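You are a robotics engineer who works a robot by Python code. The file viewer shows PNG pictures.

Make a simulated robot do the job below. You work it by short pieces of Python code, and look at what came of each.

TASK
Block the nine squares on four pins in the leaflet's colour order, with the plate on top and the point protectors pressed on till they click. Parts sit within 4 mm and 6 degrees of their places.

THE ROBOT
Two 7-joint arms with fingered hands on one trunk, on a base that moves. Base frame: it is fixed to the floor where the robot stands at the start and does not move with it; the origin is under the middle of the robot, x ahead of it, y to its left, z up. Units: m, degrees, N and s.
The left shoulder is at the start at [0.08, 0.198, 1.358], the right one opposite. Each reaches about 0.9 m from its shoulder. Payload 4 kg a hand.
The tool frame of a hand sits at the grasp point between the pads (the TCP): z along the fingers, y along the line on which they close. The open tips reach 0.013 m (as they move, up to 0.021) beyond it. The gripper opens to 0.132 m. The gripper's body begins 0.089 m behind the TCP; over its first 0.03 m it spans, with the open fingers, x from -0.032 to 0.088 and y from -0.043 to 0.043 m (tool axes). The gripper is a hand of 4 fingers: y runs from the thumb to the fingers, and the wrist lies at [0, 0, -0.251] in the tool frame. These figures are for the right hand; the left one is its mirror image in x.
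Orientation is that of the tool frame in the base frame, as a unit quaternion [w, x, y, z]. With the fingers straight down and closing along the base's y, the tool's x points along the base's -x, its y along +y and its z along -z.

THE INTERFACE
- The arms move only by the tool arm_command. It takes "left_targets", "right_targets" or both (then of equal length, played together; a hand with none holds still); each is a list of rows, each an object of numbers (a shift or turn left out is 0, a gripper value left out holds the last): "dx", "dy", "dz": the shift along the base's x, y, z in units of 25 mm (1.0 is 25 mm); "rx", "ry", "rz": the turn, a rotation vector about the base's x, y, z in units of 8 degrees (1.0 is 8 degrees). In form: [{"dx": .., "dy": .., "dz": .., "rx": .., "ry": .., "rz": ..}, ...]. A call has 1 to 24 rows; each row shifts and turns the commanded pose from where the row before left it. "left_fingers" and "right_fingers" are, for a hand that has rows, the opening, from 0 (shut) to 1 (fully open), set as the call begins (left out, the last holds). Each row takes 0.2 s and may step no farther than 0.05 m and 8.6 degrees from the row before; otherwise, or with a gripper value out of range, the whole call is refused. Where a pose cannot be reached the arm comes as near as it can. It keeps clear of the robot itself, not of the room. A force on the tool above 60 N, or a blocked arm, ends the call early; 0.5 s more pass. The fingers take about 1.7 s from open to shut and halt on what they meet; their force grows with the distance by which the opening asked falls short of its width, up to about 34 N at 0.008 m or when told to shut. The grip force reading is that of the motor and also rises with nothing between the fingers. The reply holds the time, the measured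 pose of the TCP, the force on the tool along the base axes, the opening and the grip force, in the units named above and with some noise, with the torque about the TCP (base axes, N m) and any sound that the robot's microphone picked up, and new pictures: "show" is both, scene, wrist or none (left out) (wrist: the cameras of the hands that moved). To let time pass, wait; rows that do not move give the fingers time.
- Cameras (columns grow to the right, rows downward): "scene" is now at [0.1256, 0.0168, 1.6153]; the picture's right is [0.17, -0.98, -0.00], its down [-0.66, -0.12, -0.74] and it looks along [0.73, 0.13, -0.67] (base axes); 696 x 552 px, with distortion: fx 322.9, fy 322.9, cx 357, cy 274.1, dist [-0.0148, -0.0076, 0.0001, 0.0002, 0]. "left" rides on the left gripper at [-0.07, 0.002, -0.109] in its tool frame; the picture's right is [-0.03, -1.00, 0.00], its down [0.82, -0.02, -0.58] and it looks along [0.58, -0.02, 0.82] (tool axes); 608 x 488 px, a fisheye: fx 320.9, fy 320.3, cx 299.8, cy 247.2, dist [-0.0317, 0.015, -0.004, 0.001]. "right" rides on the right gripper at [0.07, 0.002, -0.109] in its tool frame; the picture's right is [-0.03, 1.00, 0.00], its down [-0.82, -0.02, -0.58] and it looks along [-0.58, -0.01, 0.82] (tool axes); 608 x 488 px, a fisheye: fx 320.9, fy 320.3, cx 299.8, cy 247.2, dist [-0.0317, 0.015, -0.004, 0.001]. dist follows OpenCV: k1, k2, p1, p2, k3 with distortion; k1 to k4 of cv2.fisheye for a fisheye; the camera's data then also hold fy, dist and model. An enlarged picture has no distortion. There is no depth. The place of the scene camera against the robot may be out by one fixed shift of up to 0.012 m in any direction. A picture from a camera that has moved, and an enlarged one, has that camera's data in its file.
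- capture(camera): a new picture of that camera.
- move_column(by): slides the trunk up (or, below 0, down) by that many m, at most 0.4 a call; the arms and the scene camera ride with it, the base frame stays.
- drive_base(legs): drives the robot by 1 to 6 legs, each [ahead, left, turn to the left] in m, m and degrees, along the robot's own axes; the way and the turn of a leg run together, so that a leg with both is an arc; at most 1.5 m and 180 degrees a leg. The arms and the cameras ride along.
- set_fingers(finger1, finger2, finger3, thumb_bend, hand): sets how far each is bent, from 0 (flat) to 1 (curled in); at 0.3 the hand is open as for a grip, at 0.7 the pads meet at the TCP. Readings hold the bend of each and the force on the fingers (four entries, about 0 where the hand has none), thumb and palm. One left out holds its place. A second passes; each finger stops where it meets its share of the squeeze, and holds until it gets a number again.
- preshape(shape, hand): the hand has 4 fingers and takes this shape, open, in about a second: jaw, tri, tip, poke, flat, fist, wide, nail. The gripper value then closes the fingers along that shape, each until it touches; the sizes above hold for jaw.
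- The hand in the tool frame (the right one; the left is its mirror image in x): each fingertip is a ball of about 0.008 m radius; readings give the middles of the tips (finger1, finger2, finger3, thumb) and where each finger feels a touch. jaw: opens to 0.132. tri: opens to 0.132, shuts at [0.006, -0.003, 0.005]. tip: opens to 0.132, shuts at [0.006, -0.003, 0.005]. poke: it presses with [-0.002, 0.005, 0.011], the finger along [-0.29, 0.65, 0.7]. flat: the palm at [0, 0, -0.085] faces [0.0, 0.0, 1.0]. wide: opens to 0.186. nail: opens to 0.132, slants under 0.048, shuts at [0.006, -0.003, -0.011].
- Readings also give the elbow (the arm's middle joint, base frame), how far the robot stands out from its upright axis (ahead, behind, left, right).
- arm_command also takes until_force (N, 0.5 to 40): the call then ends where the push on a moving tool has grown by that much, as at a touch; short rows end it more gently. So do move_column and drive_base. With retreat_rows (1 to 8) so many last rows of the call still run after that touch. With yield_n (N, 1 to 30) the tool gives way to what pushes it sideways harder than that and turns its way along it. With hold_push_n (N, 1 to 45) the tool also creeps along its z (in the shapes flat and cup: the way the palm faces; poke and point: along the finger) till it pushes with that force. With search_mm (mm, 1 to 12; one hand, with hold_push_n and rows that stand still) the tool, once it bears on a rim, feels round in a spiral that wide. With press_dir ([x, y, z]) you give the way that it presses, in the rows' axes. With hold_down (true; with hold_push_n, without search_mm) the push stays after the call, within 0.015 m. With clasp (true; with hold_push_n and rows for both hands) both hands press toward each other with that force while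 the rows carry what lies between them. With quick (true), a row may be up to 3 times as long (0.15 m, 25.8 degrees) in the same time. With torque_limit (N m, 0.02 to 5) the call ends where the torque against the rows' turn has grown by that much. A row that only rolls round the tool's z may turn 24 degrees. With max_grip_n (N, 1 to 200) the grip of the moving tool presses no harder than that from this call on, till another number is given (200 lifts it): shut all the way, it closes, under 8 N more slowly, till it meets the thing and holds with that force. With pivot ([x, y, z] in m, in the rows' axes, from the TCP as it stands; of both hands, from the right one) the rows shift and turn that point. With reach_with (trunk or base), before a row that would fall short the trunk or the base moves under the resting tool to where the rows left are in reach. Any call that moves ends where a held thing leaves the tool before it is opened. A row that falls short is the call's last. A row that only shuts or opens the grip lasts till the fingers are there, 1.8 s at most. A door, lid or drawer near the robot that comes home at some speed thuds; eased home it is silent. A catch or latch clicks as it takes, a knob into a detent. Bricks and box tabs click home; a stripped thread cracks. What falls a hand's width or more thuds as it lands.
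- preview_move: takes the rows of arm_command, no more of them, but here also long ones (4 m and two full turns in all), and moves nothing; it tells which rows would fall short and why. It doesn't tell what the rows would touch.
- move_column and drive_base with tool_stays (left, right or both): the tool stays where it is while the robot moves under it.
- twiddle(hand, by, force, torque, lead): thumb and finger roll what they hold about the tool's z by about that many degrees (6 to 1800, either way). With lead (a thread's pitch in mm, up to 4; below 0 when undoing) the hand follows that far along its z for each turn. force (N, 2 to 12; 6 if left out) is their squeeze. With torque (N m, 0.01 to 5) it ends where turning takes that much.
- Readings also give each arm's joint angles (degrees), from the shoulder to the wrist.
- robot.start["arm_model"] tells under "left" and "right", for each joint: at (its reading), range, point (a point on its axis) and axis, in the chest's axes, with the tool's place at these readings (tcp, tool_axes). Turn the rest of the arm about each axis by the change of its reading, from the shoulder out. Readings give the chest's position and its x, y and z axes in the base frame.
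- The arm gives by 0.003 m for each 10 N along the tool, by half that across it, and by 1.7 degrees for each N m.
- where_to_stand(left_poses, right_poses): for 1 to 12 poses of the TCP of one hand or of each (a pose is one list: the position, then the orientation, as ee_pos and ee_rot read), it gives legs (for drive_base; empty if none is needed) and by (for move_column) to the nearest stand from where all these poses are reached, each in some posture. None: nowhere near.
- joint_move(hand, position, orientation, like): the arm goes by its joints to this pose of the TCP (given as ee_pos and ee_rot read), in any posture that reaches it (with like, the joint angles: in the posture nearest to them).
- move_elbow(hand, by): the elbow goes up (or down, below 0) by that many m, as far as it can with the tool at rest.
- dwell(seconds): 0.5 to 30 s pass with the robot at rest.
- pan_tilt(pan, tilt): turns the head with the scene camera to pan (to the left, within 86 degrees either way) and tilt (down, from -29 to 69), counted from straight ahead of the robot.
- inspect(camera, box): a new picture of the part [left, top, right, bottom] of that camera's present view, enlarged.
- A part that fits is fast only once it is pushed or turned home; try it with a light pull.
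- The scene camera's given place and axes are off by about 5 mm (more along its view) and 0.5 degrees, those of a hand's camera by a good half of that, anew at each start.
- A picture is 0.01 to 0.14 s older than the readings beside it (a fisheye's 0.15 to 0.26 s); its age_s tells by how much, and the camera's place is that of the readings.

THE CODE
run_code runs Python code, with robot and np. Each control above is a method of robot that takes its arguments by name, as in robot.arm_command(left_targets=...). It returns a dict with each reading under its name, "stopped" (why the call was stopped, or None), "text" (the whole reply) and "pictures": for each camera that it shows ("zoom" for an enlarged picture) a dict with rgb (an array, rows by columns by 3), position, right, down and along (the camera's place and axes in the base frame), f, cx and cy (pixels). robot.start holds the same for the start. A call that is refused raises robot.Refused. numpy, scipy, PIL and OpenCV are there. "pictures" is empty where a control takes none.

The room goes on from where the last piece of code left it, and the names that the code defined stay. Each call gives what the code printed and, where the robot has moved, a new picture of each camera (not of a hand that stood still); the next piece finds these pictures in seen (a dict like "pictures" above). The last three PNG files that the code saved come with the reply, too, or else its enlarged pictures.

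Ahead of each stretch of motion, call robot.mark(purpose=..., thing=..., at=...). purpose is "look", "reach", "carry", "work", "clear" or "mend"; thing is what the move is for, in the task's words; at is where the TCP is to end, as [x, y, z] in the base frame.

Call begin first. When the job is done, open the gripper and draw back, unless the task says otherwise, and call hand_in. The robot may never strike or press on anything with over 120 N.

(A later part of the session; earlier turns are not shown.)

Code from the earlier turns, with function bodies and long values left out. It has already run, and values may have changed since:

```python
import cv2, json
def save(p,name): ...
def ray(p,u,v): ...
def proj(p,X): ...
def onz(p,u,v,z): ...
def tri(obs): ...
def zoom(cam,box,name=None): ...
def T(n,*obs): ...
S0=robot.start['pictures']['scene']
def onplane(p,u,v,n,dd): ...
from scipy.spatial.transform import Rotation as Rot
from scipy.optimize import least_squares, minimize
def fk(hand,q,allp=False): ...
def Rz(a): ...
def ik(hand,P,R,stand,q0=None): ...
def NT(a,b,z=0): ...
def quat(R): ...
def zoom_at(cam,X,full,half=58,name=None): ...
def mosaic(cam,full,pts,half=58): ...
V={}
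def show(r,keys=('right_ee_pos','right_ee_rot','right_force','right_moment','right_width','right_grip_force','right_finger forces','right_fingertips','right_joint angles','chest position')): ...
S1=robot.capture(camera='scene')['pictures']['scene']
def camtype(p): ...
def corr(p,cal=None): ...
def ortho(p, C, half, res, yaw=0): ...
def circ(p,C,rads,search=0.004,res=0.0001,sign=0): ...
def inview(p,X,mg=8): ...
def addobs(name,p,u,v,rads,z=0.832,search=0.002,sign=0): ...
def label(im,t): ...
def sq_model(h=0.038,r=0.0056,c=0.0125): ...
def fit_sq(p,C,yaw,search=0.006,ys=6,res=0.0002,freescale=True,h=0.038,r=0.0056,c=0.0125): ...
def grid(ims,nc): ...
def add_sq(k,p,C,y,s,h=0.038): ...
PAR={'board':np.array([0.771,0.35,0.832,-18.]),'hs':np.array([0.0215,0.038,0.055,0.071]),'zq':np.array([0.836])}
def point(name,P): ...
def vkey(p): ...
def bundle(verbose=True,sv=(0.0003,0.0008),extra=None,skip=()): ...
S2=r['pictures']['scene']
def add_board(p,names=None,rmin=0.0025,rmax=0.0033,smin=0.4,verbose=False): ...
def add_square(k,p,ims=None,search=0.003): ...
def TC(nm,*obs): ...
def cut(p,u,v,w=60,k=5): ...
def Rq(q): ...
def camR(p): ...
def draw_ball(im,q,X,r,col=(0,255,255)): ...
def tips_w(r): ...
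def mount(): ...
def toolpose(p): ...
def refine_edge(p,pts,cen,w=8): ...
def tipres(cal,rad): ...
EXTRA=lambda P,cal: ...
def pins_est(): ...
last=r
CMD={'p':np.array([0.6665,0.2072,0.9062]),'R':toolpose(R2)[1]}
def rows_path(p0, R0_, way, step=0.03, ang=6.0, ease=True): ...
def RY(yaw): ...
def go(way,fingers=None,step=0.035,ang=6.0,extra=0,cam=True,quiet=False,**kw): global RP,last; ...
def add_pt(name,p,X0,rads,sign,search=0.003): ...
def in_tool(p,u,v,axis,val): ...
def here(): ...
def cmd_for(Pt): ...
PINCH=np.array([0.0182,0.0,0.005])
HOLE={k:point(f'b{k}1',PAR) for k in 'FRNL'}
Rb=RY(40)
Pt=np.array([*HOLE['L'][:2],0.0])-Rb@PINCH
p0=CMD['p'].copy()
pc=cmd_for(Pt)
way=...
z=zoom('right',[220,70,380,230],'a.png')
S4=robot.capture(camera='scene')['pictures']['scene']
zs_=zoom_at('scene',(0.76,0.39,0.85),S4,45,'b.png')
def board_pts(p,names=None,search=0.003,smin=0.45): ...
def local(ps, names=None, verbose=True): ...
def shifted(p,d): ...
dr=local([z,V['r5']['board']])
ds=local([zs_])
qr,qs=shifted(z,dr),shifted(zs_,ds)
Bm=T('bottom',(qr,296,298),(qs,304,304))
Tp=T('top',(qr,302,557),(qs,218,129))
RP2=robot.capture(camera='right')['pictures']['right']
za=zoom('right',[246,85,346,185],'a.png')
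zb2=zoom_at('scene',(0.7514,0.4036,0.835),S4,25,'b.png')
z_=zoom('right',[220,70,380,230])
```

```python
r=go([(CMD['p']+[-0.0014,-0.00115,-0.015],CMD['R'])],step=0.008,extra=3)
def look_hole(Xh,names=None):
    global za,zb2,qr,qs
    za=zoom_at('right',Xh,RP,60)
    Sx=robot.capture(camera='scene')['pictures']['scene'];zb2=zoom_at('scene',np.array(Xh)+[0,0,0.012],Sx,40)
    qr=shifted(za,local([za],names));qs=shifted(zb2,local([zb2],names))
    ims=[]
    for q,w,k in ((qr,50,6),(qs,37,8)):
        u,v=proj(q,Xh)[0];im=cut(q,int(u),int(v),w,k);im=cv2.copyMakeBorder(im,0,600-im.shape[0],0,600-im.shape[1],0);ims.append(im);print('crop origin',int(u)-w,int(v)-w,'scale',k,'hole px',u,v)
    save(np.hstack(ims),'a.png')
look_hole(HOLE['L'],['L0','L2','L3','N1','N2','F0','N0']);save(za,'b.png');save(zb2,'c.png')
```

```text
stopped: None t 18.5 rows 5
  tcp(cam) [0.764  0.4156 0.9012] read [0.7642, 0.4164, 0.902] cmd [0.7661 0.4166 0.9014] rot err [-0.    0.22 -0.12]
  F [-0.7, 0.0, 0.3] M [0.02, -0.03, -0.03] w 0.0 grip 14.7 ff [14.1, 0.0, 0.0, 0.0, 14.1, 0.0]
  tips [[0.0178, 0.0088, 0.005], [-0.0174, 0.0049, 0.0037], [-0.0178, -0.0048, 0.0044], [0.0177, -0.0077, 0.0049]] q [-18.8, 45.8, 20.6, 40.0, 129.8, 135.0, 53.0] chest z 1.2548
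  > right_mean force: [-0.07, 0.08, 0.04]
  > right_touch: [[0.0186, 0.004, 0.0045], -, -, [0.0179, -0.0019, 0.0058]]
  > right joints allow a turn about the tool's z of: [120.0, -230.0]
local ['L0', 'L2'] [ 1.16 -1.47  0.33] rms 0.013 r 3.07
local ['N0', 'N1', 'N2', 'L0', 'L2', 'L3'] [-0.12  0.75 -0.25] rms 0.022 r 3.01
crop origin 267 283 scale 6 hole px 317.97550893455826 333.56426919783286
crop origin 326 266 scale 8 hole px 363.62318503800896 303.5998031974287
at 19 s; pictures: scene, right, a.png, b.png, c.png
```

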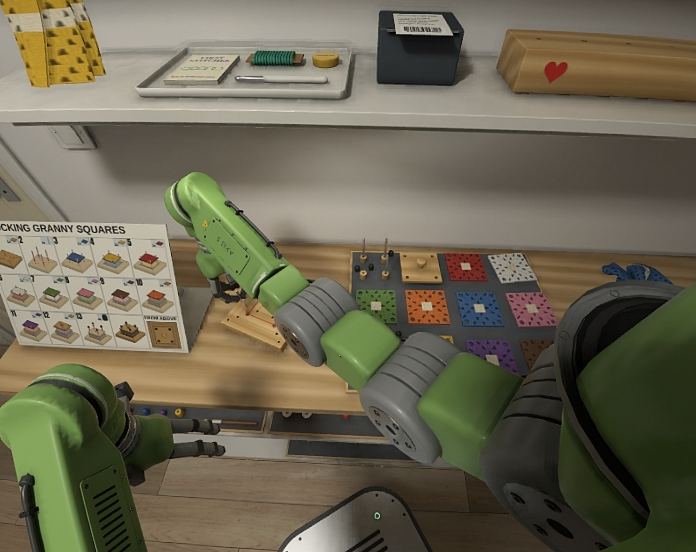

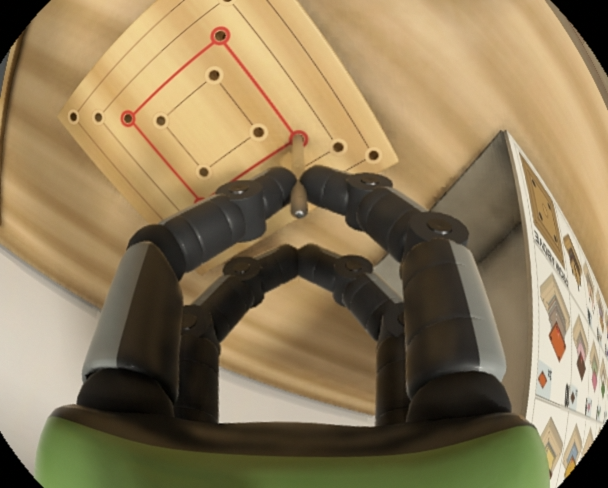

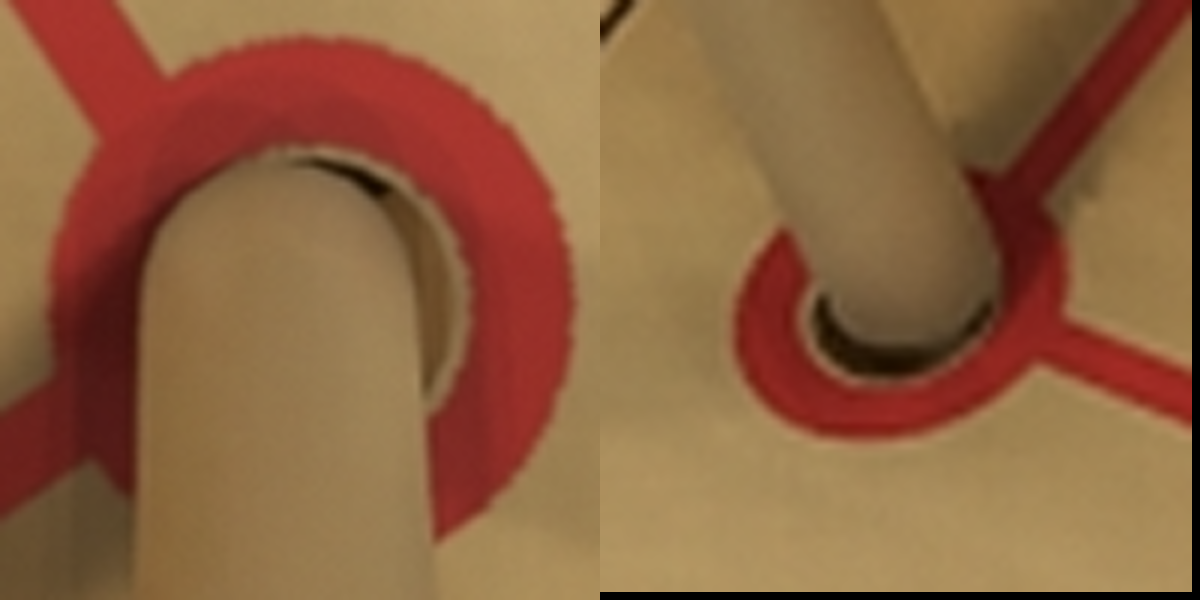

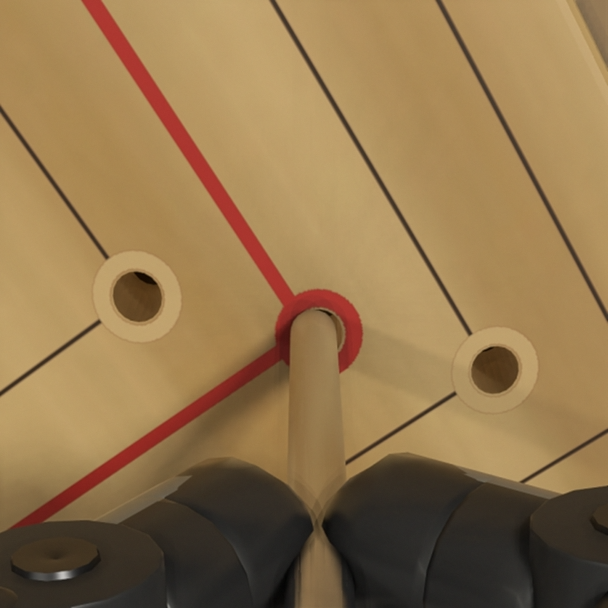

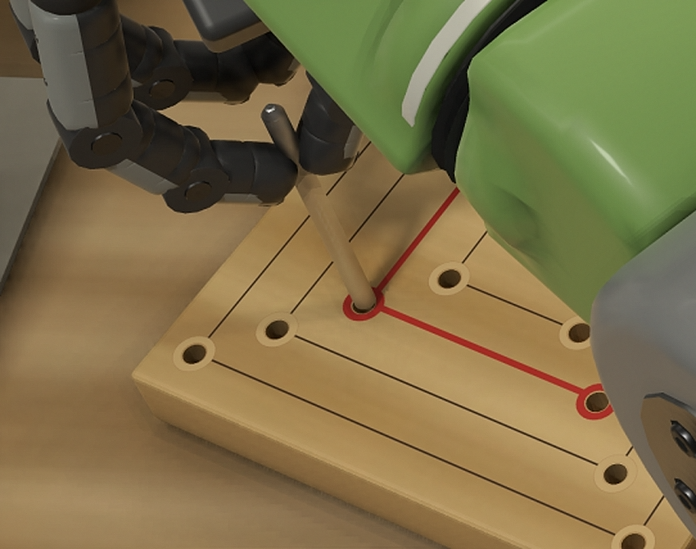

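```python
def rel(deltas,fingers=None,extra=0,**kw):
    p=CMD['p'].copy();way=[]
    for d in deltas: p=p+np.array(d)*1e-3;way.append((p.copy(),CMD['R']))
    z0=here()[0].copy();zr=np.array(last['right_ee_pos'])
    r=go(way,fingers=fingers,step=0.049,extra=extra,**kw)
    print('  moved mm (cam)',((here()[0]-z0)*1e3).round(1),'(read)',((np.array(r['right_ee_pos'])-zr)*1e3).round(1))
    return r
pre=CMD['p'].copy()
r=rel([(0.27,1.08,-0.3),(0,0,-0.7)]+[(0,0,-1.2)]*3+[(0,0,-3)]*4+[(0,0,-1.2)]*6,until_force=4)
za=zoom_at('right',HOLE['L']+[0,0,0.02],RP,70,'a.png');zb2=zoom_at('scene',HOLE['L']+[0,0,0.03],S4,40,'b.png')
```

```text
stopped: None t 21.7 rows 15
  tcp(cam) [0.7664 0.4168 0.8797] read [0.7646, 0.4165, 0.8817] cmd [0.7664 0.4176 0.8776] rot err [ 0.01  0.17 -0.22]
  F [-0.5, -0.7, 2.2] M [-0.04, 0.04, 0.01] w 0.0001 grip 14.8 ff [14.6, 0.0, 0.0, 0.0, 14.7, 0.0]
  tips [[0.0178, 0.0088, 0.005], [-0.0174, 0.0049, 0.0037], [-0.0178, -0.0048, 0.0044], [0.0177, -0.0077, 0.0049]] q [-18.8, 46.6, 16.9, 40.2, 133.0, 130.3, 56.2] chest z 1.2549
  > right_touch: [[0.0173, 0.0045, 0.004], -, -, [0.0181, -0.0015, 0.0051]]
  > right joints allow a turn about the tool's z of: [120.0, -240.0]
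  moved mm (cam) [  2.4   1.2 -21.4] (read) [  0.4   0.1 -20.3]
at 22 s; pictures: scene, right, a.png, b.png
```

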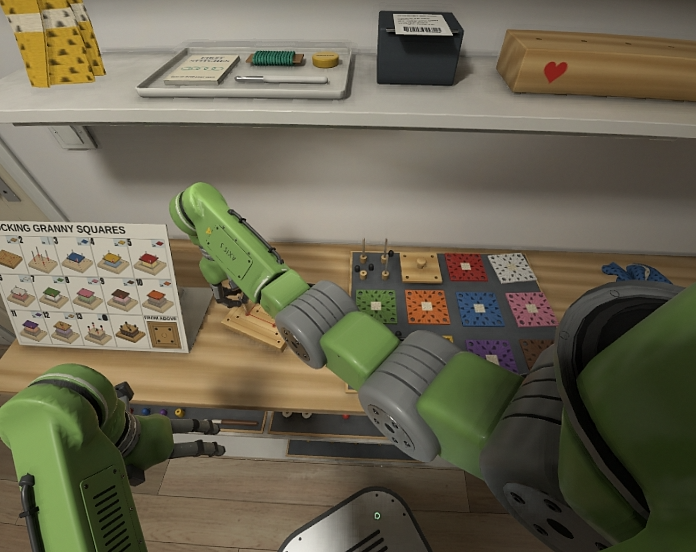

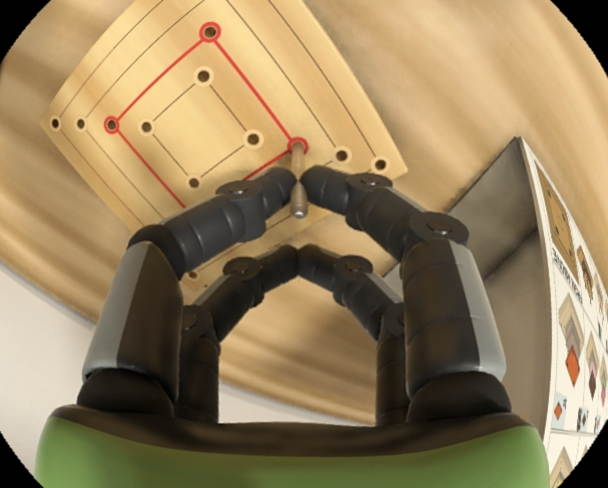

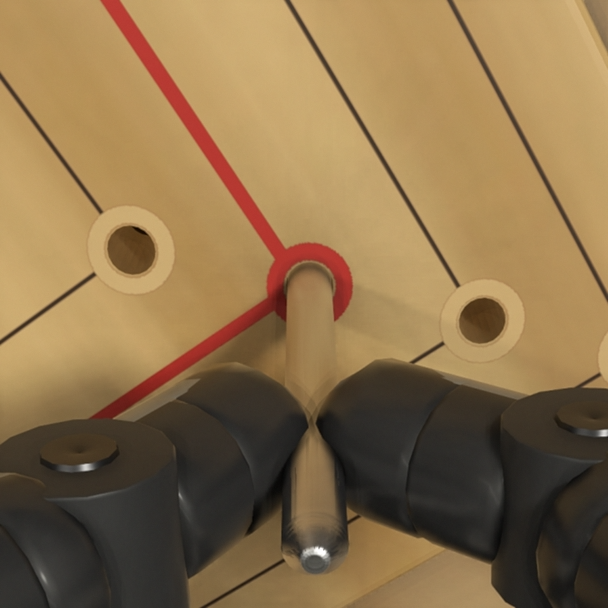

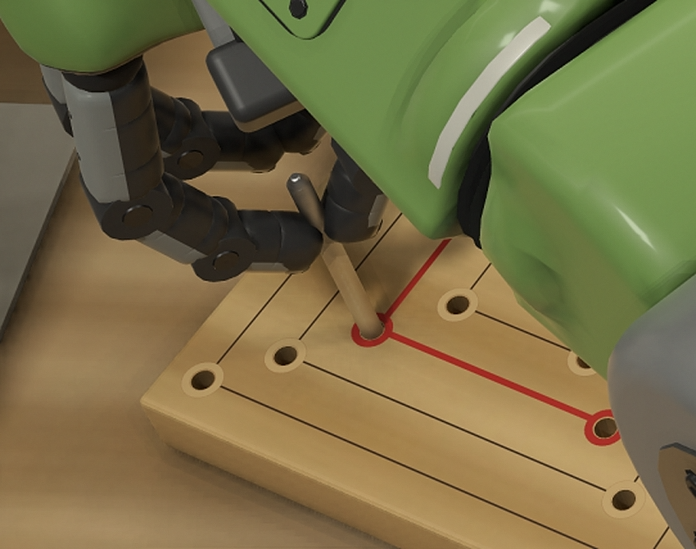

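```python
robot.mark(purpose='work',thing='first pin (press home)',at=[0.765,0.4165,0.879])
r=rel([(0,0,-0.8)]*5,until_force=6,extra=2)
za=zoom_at('right',HOLE['L']+[0,0,0.02],RP,70,'a.png');zb3=zoom_at('scene',HOLE['L']+[0,0,0.03],S4,40,'b.png')
```

```text
stopped: stopped in row 7 (right hand): the force on the tool changed by as much as was asked; the commanded pose now lies on the row's line, as far along as the tool got t 23.6 rows 7
  tcp(cam) [0.7664 0.4164 0.8813] read [0.7667, 0.4171, 0.881] cmd [0.7664 0.4176 0.8736] rot err [-0.06  0.23 -0.1 ]
  F [-0.1, 0.2, 2.3] M [-0.04, 0.03, 0.0] w 0.0001 grip 15.5 ff [14.7, 0.1, 0.0, 0.0, 14.9, 0.0]
  tips [[0.0178, 0.0088, 0.005], [-0.0174, 0.0049, 0.0037], [-0.0178, -0.0048, 0.0044], [0.0177, -0.0077, 0.0049]] q [-18.7, 47.3, 16.4, 39.7, 133.3, 129.9, 56.3] chest z 1.2548
  > right_mean force: [0.13, -1.41, 8.72]
  > right_touch: [[0.0176, 0.0037, 0.0051], -, -, [0.019, -0.0021, 0.0054]]
  > right joints allow a turn about the tool's z of: [110.0, -240.0]
  > stopped in row 7 (right hand): the force on the tool changed by as much as was asked; the commanded pose now lies on the row's line, as far along as the tool got
  moved mm (cam) [-0.  -0.4  1.6] (read) [ 2.1  0.6 -0.7]
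at 24 s; pictures: scene, a.png, b.png
```

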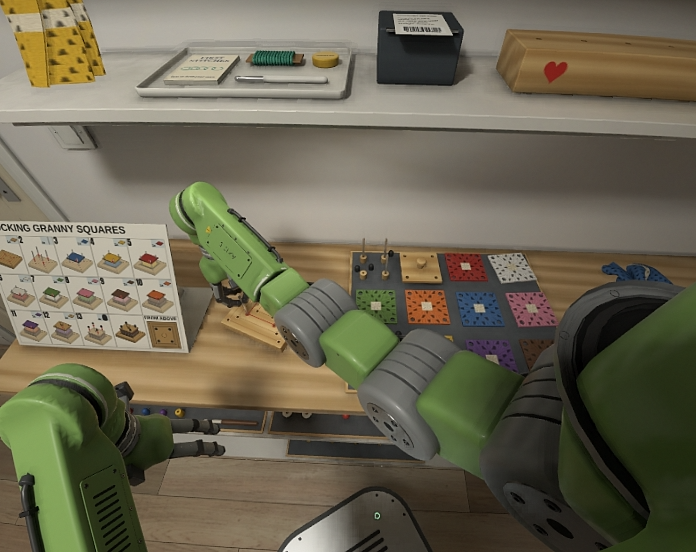

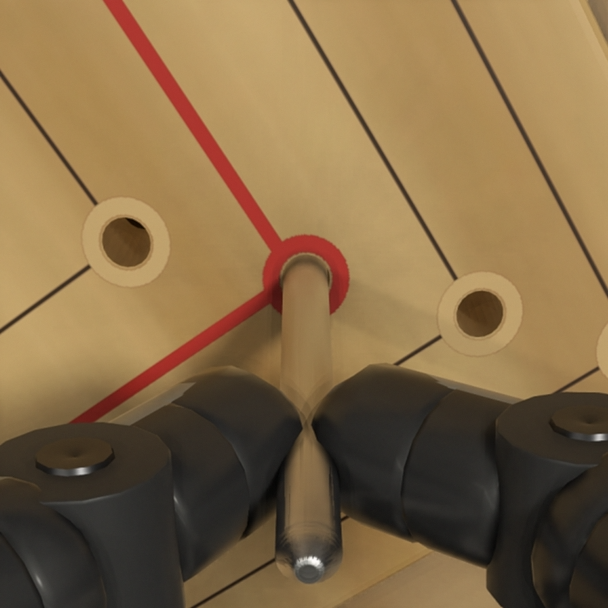

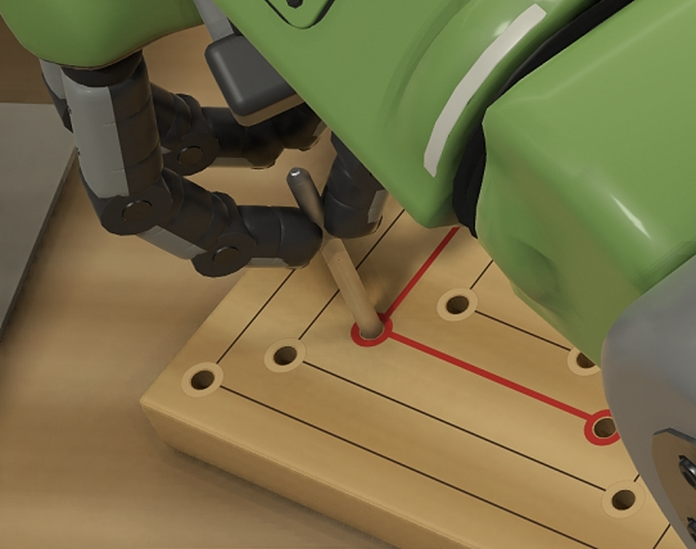

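```python
# depth of the hole from the earlier picture
q=shifted(z,dr);E_=onz(q,293.3,277.5,0.8257);o,d=ray(q,293.5,251.7);s_=((E_-o)[:2]@d[:2])/(d[:2]@d[:2]);print('hole bottom z',(o+s_*d)[2])
CMD['p'][2]=0.8803
OFF=np.array([0.0008,0.0025,0.0])
PINCH=np.array([0.0182,0.0008,0.005])
def still(k): return [(CMD['p'].copy(),CMD['R'])]*k
p0=CMD['p'].copy();R0c=CMD['R']
robot.mark(purpose='clear',thing='first pin',at=[0.7656,0.415,0.925])
r=go(still(2)+[(p0+[0,0,0.015],R0c),(p0+[0,0,0.042],R0c)],fingers=0.22,quiet=True)
print(r['stopped'],r['right_width'],r['right_ee_pos'])
Rg=RY(20);pin=PAR['hoNR'];Pt=np.array([pin[0],pin[1],0.877])-Rg@PINCH;pc=Pt+OFF
robot.mark(purpose='reach',thing='second pin',at=list(map(float,Pt)))
r=go([(pc+[-0.008,0.014,0.042],RY(21)),(pc+[0,0,0.034],Rg),(pc+[0,0,0.012],Rg),(pc,Rg)],step=0.04,extra=2)
z=zoom('right',[220,100,380,260],'a.png')
S5=robot.capture(camera='scene')['pictures']['scene'];zs_=zoom_at('scene',(0.778,0.355,0.85),S5,58,'b.png')
```

```text
hole bottom z 0.8065102696394115
None 0.028 [0.7673, 0.416, 0.9223]
stopped: None t 29.3 rows 14
  tcp(cam) [0.9372 0.0842 0.8803] read [0.937, 0.0842, 0.8814] cmd [0.9369 0.0834 0.882 ] rot err [0.27 0.16 0.06]
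  F [0.3, 0.2, 0.2] M [0.0, -0.03, -0.04] w 0.0281 grip 0.0 ff [0.0, 0.0, 0.0, 0.0, 0.1, 0.1]
  tips [[0.0179, 0.0219, 0.0044], [-0.0183, 0.0222, 0.0047], [-0.0182, -0.0224, 0.0043], [0.0179, -0.0214, 0.0052]] q [19.3, 28.9, 34.0, 47.2, 124.8, 142.3, 29.4] chest z 1.254
  > right_mean force: [0.11, -0.35, -0.01]
  > right joints allow a turn about the tool's z of: [150.0, -210.0]
at 29 s; pictures: scene, right, a.png, b.png
```

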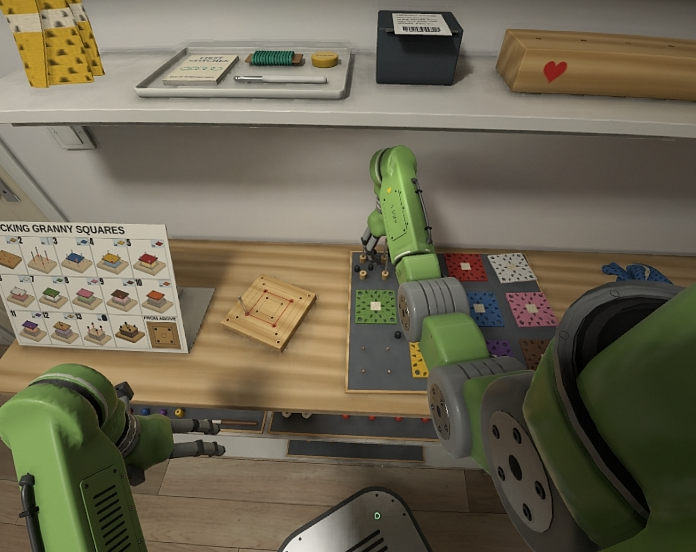

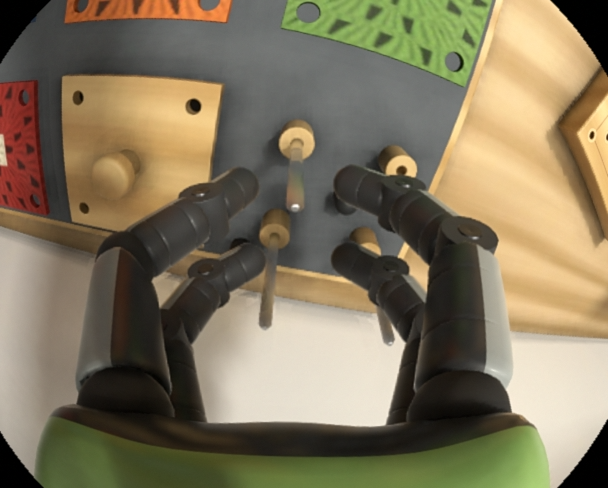

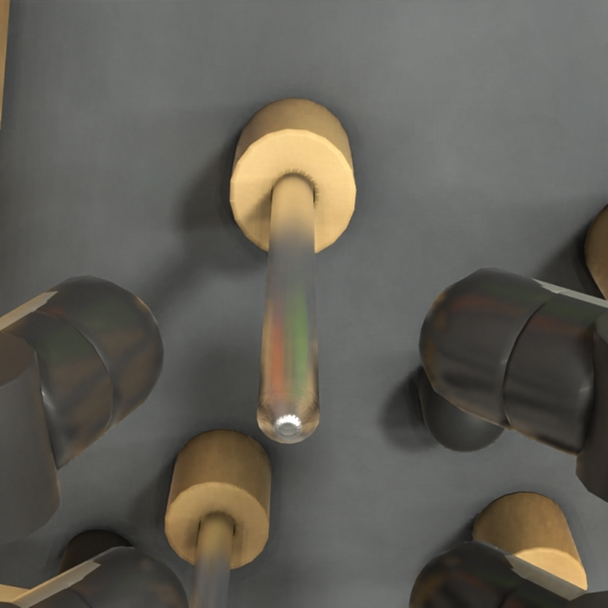

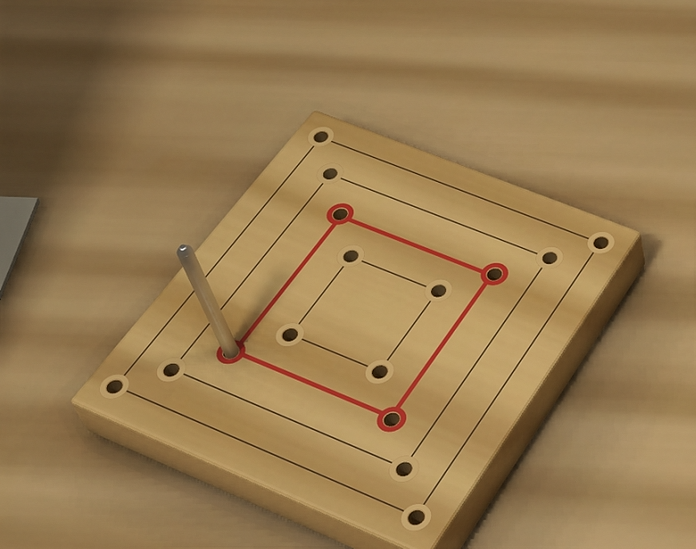

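```python
def pin_in_tool(z,hold0,top_uv):
    q=corr(z);P_,R_=toolpose(z)
    Xh,r_,s=circ(q,[hold0[0],hold0[1],0.8273],[0.0093],search=0.004,sign=-1)
    top=onz(q,*top_uv,0.899);mid=Xh+(top-Xh)*0.70
    pw=P_+R_@PINCH;mid=Xh+(top-Xh)*(pw[2]-Xh[2])/(top[2]-Xh[2])
    print('holder',Xh,round(r_*1e3,2),'top',top,'pinch',pw,'delta mm',((mid-pw)*1e3).round(2))
    return mid-pw
d=pin_in_tool(z,PAR['hoNR'],(288,428))
r=go([(CMD['p']+d,CMD['R'])],quiet=True)
r=go([],fingers=0.0,extra=3,max_grip_n=15)
z=zoom('right',[220,100,380,260],'a.png')
```

```text
holder [0.9174 0.0771 0.8273] 9.24 top [0.9171 0.0771 0.899 ] pinch [0.9198 0.0787 0.8753] delta mm [-2.58 -1.64  0.  ]
stopped: None t 31.7 rows 3
  tcp(cam) [0.9355 0.0824 0.8803] read [0.9359, 0.0826, 0.8812] cmd [0.9343 0.0818 0.882 ] rot err [0.35 0.22 0.04]
  F [-0.5, 0.7, 0.3] M [0.0, -0.02, 0.0] w 0.0007 grip 15.1 ff [13.9, 0.0, 0.1, 0.0, 13.9, 0.0]
  tips [[0.0181, 0.0092, 0.0052], [-0.0179, 0.0052, 0.0027], [-0.0175, -0.0045, 0.0024], [0.0178, -0.0074, 0.0052]] q [19.4, 28.1, 34.7, 47.5, 124.4, 142.8, 29.0] chest z 1.254
  > right_mean force: [0.19, 0.12, 0.12]
  > right_touch: [[0.018, 0.0042, 0.0062], -, -, [0.0184, -0.0016, 0.0054]]
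  > right joints allow a turn about the tool's z of: [150.0, -210.0]
at 32 s; pictures: scene, right, a.png
```

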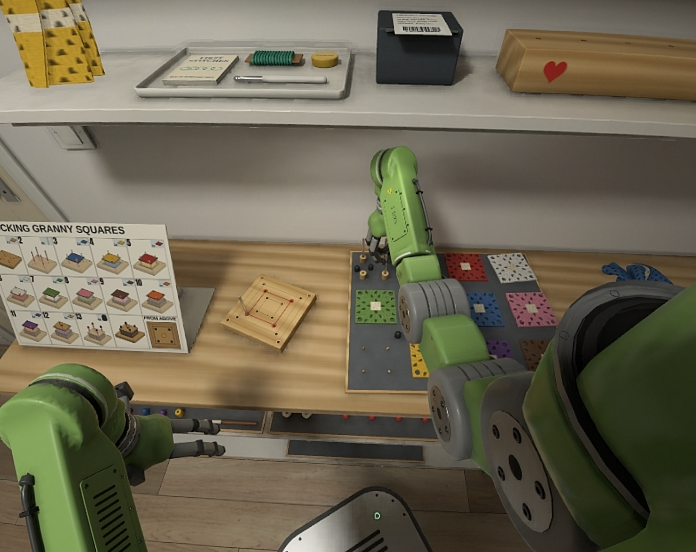

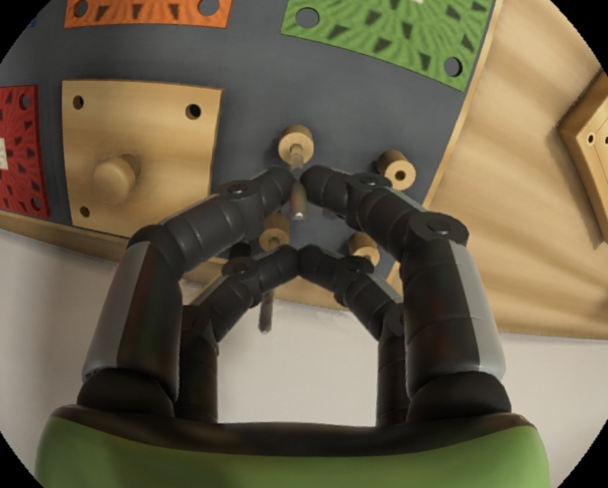

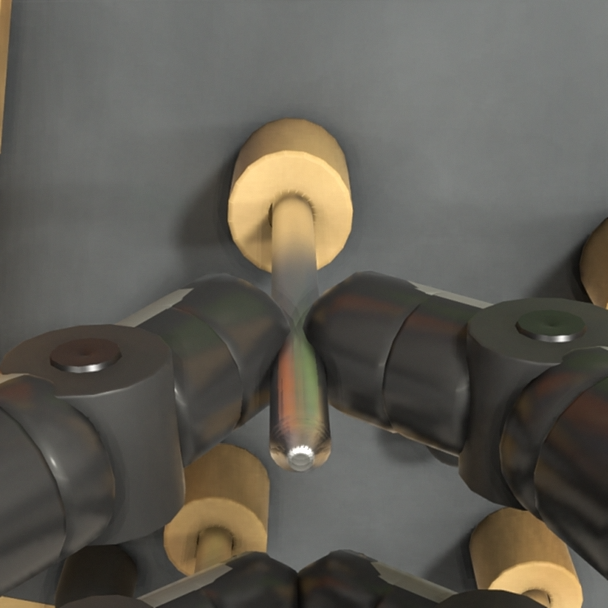

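```python
OFF=np.array([-0.0012,0.0005,0.0015])
def carry_pin(hk,Rb,pinch_z,name,via=None):
    # pinch_z: height of the pinch when the pin stood in its holder
    Pt=np.array([*HOLE[hk][:2],pinch_z+0.8257+0.004-0.809])-Rb@PINCH;pc=Pt+OFF
    robot.mark(purpose='carry',thing=name,at=[float(Pt[0]),float(Pt[1]),float(Pt[2]-0.022)])
    p0=CMD['p'].copy();Rc=CMD['R'];tgt=np.array(via) if via is not None else pc
    u=(tgt-p0)*[1,1,0];u/=np.linalg.norm(u)
    way=[(p0+[0,0,0.008],Rc),(p0+[0,0,0.021],Rc),(p0+[0,0,0.034],Rc),(p0+u*0.015+[0,0,0.038],Rc)]
    if via is not None:
        Rm=Rot.from_matrix([Rc,Rb]).mean(weights=[0.3,0.7]).as_matrix();way.append((np.array([via[0],via[1],p0[2]+0.038]),Rm));u=(pc-tgt)*[1,1,0];u/=np.linalg.norm(u)
    way+=[(pc-u*0.014+[0,0,0.016],Rb),(pc+[0,0,0.008],Rb),(pc,Rb)]
    return go(way,step=0.04,extra=3)
pinch_z=0.8806-0.005
r=carry_pin('F',RY(40),pinch_z,'second pin')
look_hole(HOLE['F'],['F0','F2','F3','L0','L2','R0','R1','R2','N0']);save(za,'b.png');save(zb2,'c.png')
```

```text
stopped: None t 35.9 rows 17
  tcp(cam) [0.8397 0.3924 0.9022] read [0.8389, 0.3911, 0.9009] cmd [0.8388 0.3913 0.9028] rot err [ 0.25  0.27 -0.32]
  F [0.7, 0.9, -0.4] M [0.01, 0.01, -0.01] w 0.0005 grip 14.8 ff [13.8, 0.1, 0.1, 0.1, 13.7, 0.1]
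  tips [[0.0181, 0.0092, 0.0052], [-0.0179, 0.0052, 0.0027], [-0.0173, -0.0055, 0.0039], [0.0178, -0.0074, 0.0052]] q [-11.9, 59.9, 6.8, 32.7, 137.7, 123.2, 54.0] chest z 1.2579
  > right_mean force: [0.15, -0.1, -0.13]
  > right_touch: [[0.0168, 0.0039, 0.0046], -, -, [0.0185, -0.002, 0.0044]]
  > right joints allow a turn about the tool's z of: [120.0, -230.0]
local ['F0'] [-1.14 -0.42 -0.16] rms 0.002 r 3.07
local ['F0', 'R0', 'R1', 'L0'] [-0.97  0.03  1.12] rms 0.027 r 2.98
crop origin 251 292 scale 6 hole px 301.570708620407 342.4951638990871
crop origin 320 267 scale 8 hole px 357.44376385886085 304.5669231228842
at 36 s; pictures: scene, right, a.png, b.png, c.png
```

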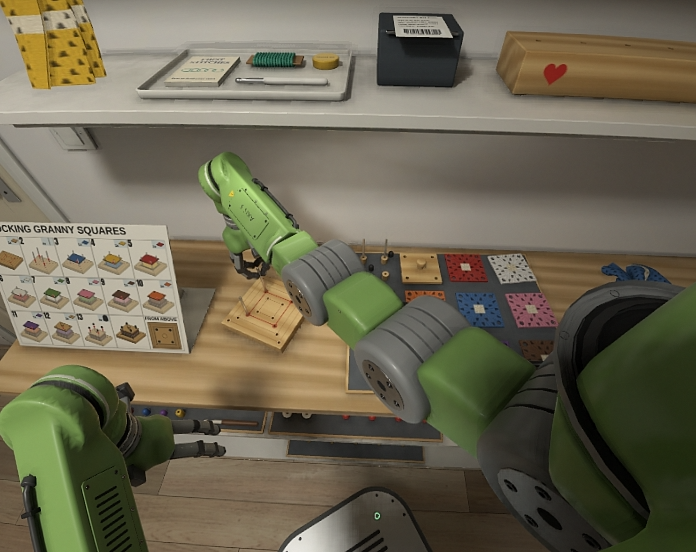

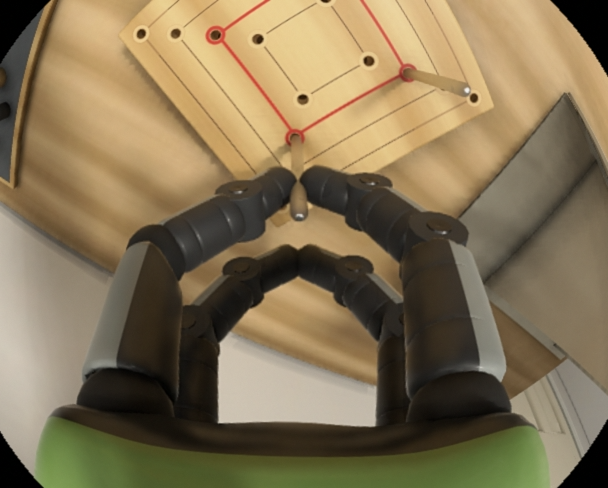

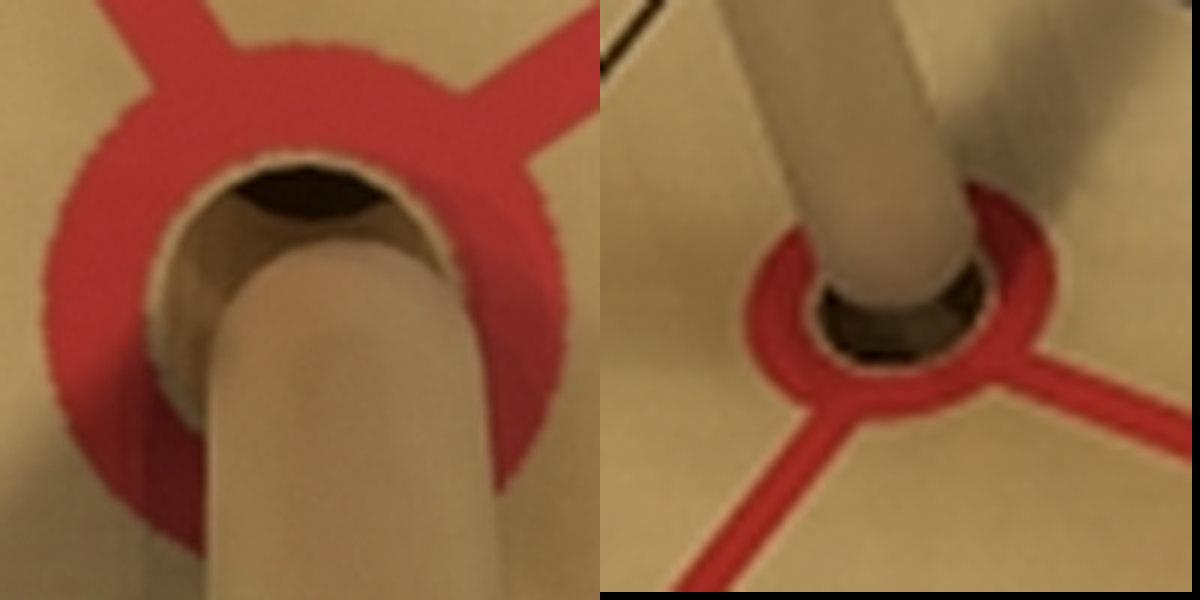

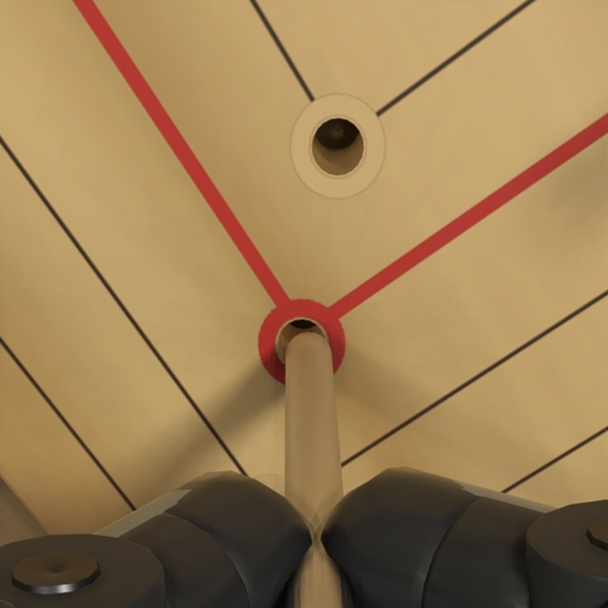

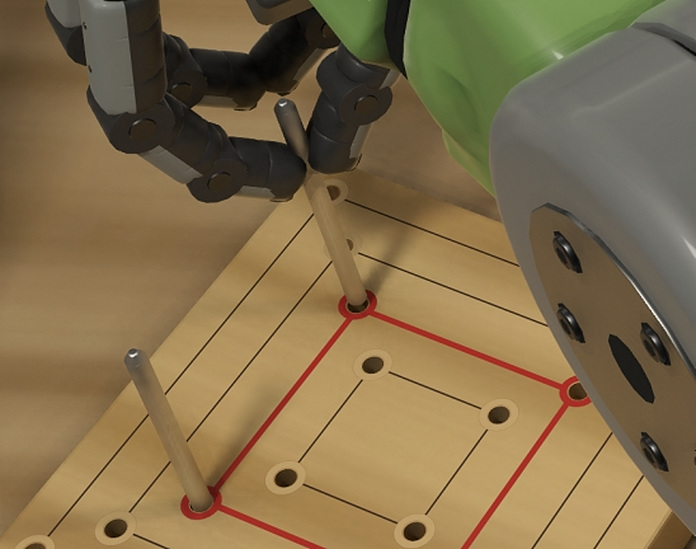

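```python
def end_offset(Xh,dh,ds_=None,h=None):
    # dh, ds_: pin end minus hole centre in the crops (hand: scale 6, scene: scale 8)
    uh=proj(qr,Xh)[0]+np.array(dh)/6
    if ds_ is not None:
        us=proj(qs,Xh)[0]+np.array(ds_)/8
        X,e=tri([(qr,*uh),(qs,*us)]);print('two views',((X-Xh)*1e3).round(2),np.round(np.array(e)*1e3,2))
    if h is not None:
        X=onz(qr,*uh,Xh[2]+h);print('hand view at h',h*1e3,((X-Xh)*1e3).round(2))
    return (X-Xh)*1e3
o=end_offset(HOLE['F'],(41,68),(-12,-66));o1=end_offset(HOLE['F'],(41,68),h=o[2]/1e3)
def insert(o,h):
    d=[(-o[0],-o[1],-max(h-3,0.2)),(0,0,-0.7)]+[(0,0,-1.2)]*3+[(0,0,-3.5)]*4+[(0,0,-1.2)]*8
    z0=CMD['p'][2];xy=CMD['p'][:2]-np.array(o[:2])*1e-3
    r=rel(d,until_force=5)
    return r
def resync():
    P_,R_=here();Pm=(P_+np.array(last['right_ee_pos']))/2
    print('resync: measured-cmd',((Pm-CMD['p'])*1e3).round(1));CMD['p'][2]=Pm[2]
r=insert(o1,o[2])
za=zoom_at('right',HOLE['F']+[0,0,0.02],RP,70,'a.png');zb3=zoom_at('scene',HOLE['F']+[0,0,0.03],S4,40,'b.png')
```

```text
two views [0.06 0.38 3.68] [0.68 0.68]
hand view at h 3.6825745890705086 [-0.25  0.99  3.68]
stopped: stopped in row 8 (right hand): the force on the tool changed by as much as was asked; the commanded pose now lies on the row's line, as far along as the tool got t 38.0 rows 17
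  tcp(cam) [0.8398 0.3911 0.8969] read [0.8397, 0.3915, 0.8985] cmd [0.839  0.3903 0.8742] rot err [ 0.13  0.25 -0.46]
  F [-0.6, 0.5, 1.9] M [0.02, 0.04, -0.01] w 0.0007 grip 15.1 ff [15.3, 0.0, 0.0, 0.1, 15.2, 0.0]
  tips [[0.0181, 0.0092, 0.0052], [-0.0179, 0.0052, 0.0027], [-0.0173, -0.0055, 0.0039], [0.0178, -0.0074, 0.0052]] q [-11.8, 59.7, 6.6, 32.8, 137.8, 122.9, 54.1] chest z 1.2579
  > right_touch: [[0.0178, 0.0041, 0.0054], -, -, [0.0198, -0.0012, 0.0056]]
  > right joints allow a turn about the tool's z of: [120.0, -230.0]
  > stopped in row 8 (right hand): the force on the tool changed by as much as was asked; the commanded pose now lies on the row's line, as far along as the tool got
  moved mm (cam) [ 0.1 -1.3 -5.4] (read) [ 0.8  0.4 -2.4]
at 38 s; pictures: scene, right, a.png, b.png
```

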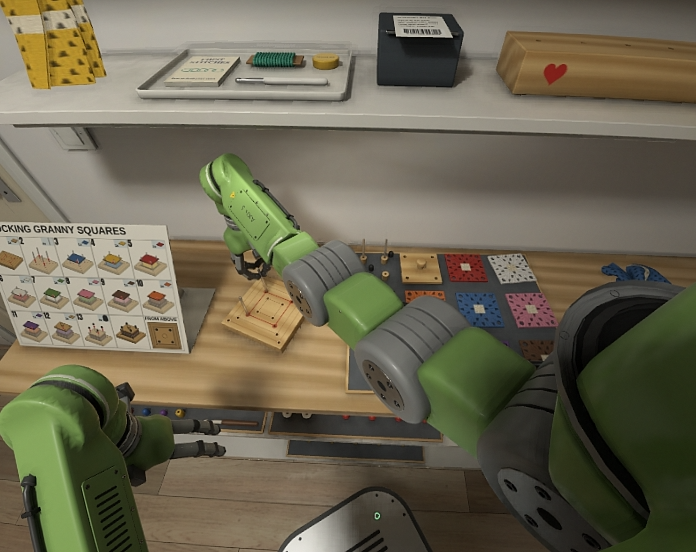

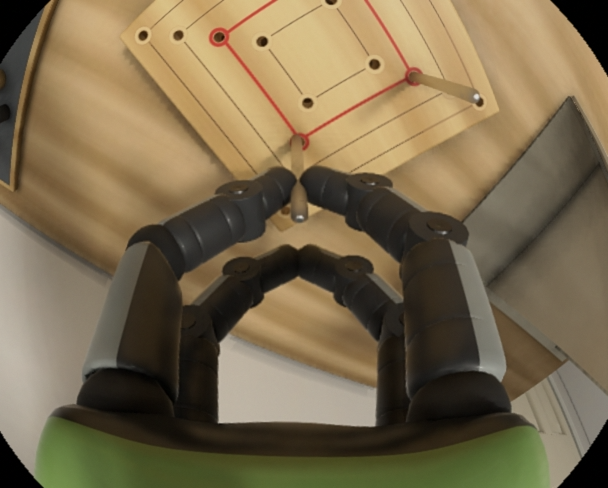

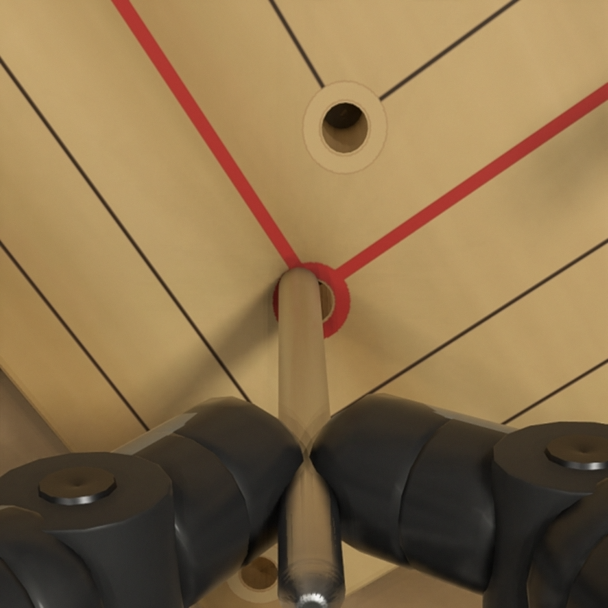

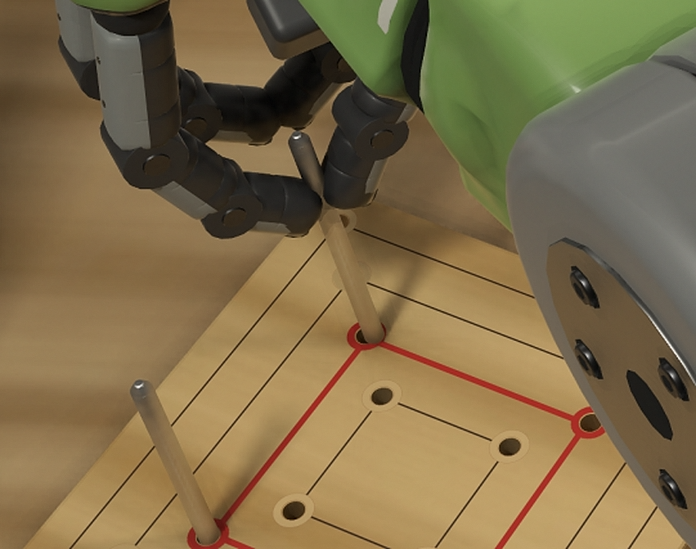

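```python
resync()
fw=Rz(40)@np.array([1.,0,0]);lf=Rz(40)@np.array([0,1.,0])
robot.mark(purpose='mend',thing='second pin (on the rim of its hole)',at=[0.8398,0.3935,0.90])
d=1.5*fw+1.6*lf
r=rel([(0,0,2.2),(d[0],d[1],0.5)],extra=5)
look_hole(HOLE['F'],['F0','F2','F3','L0','L2','R0','R1','R2','N0'])
```

```text
resync: measured-cmd [ 0.8  1.  23.5]
stopped: None t 39.5 rows 7
  tcp(cam) [0.8401 0.3927 0.9008] read [0.8387, 0.3928, 0.9009] cmd [0.8391 0.3925 0.9004] rot err [ 0.18  0.14 -0.29]
  F [0.1, 0.7, -0.4] M [0.01, 0.01, 0.01] w 0.0007 grip 15.1 ff [15.1, 0.0, 0.1, 0.0, 15.1, 0.0]
  tips [[0.0181, 0.0092, 0.0052], [-0.0179, 0.0052, 0.0027], [-0.0173, -0.0055, 0.0039], [0.0178, -0.0074, 0.0052]] q [-12.0, 60.2, 6.4, 32.5, 137.9, 122.7, 54.3] chest z 1.2579
  > right_mean force: [-0.02, 0.0, -0.4]
  > right_touch: [[0.0174, 0.0038, 0.005], -, -, [0.018, -0.0017, 0.0062]]
  > right joints allow a turn about the tool's z of: [120.0, -230.0]
  moved mm (cam) [0.3 1.6 3.9] (read) [-1.   1.3  2.4]
local ['F0'] [-1.3  -1.7  -0.27] rms 0.002 r 3.07
local ['F0', 'R0', 'R1', 'L0'] [-0.98  0.06  1.06] rms 0.033 r 2.98
crop origin 255 298 scale 6 hole px 305.07187309475887 348.05194131381506
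crop origin 320 267 scale 8 hole px 357.2898489685009 304.5797147151594
at 40 s; pictures: scene, a.png
```

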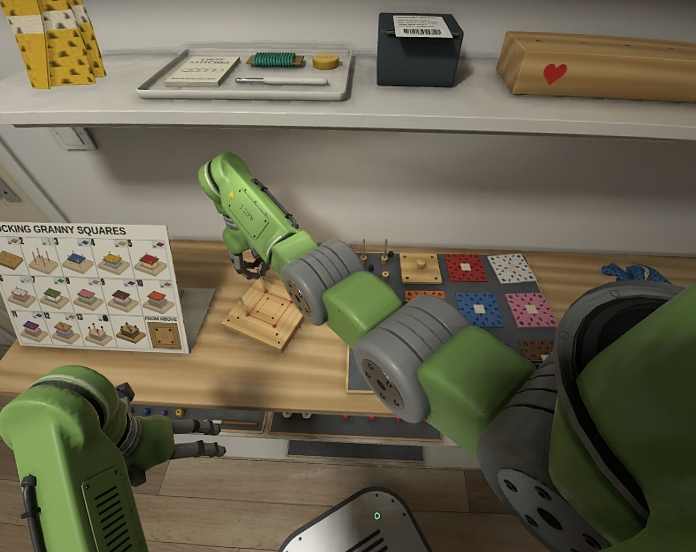

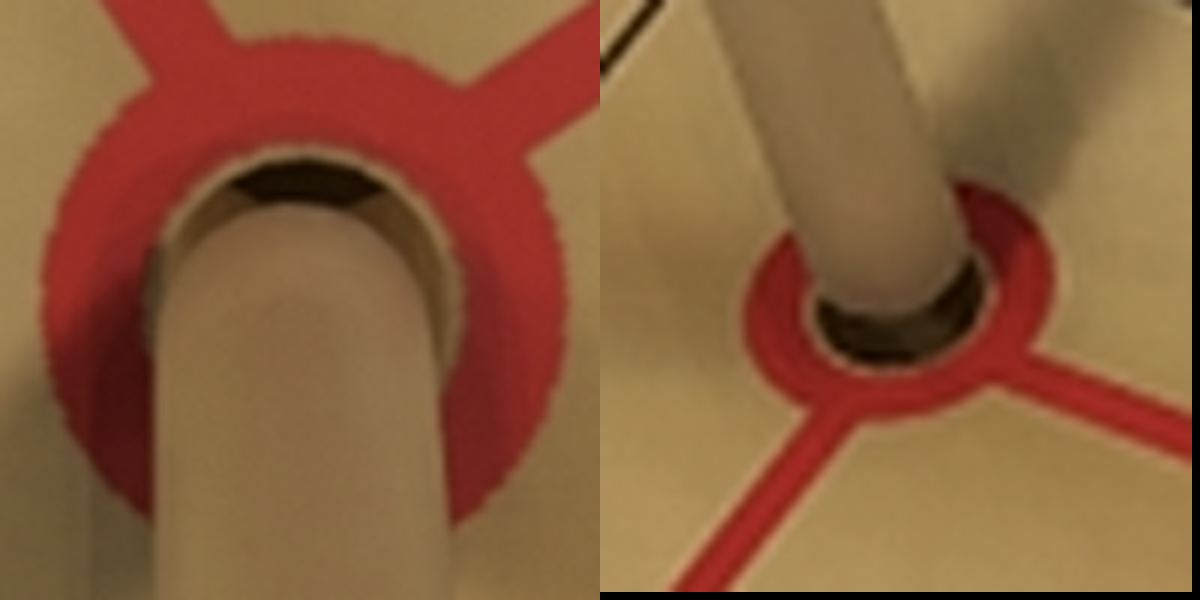

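```python
o=end_offset(HOLE['F'],(-7,36),(-20,-56))
robot.mark(purpose='carry',thing='second pin',at=[0.8398,0.393,0.879])
r=insert(o,o[2])
za=zoom_at('right',HOLE['F']+[0,0,0.02],RP,70,'a.png');zb3=zoom_at('scene',HOLE['F']+[0,0,0.03],S4,40,'b.png')
```

```text
two views [-0.24 -0.23  3.88] [0.09 0.09]
stopped: stopped in row 15 (right hand): the force on the tool changed by as much as was asked; the commanded pose now lies on the row's line, as far along as the tool got t 43.0 rows 17
  tcp(cam) [0.8405 0.3923 0.8787] read [0.8401, 0.3923, 0.8794] cmd [0.8394 0.3927 0.8716] rot err [ 0.13  0.28 -0.45]
  F [0.2, -0.5, 1.6] M [-0.02, 0.05, 0.0] w 0.0007 grip 14.4 ff [15.5, 0.0, 0.0, 0.0, 15.4, 0.1]
  tips [[0.0181, 0.0092, 0.0052], [-0.0179, 0.0052, 0.0027], [-0.0173, -0.0055, 0.0039], [0.0178, -0.0074, 0.0052]] q [-11.9, 62.0, 2.5, 31.0, 141.0, 117.3, 57.3] chest z 1.2579
  > right_touch: [[0.0181, 0.0043, 0.005], -, -, [0.0178, -0.0023, 0.0047]]
  > right joints allow a turn about the tool's z of: [110.0, -230.0]
  > stopped in row 15 (right hand): the force on the tool changed by as much as was asked; the commanded pose now lies on the row's line, as far along as the tool got
  moved mm (cam) [  0.5  -0.4 -22.1] (read) [  1.4  -0.5 -21.5]
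at 43 s; pictures: scene, right, a.png, b.png
```

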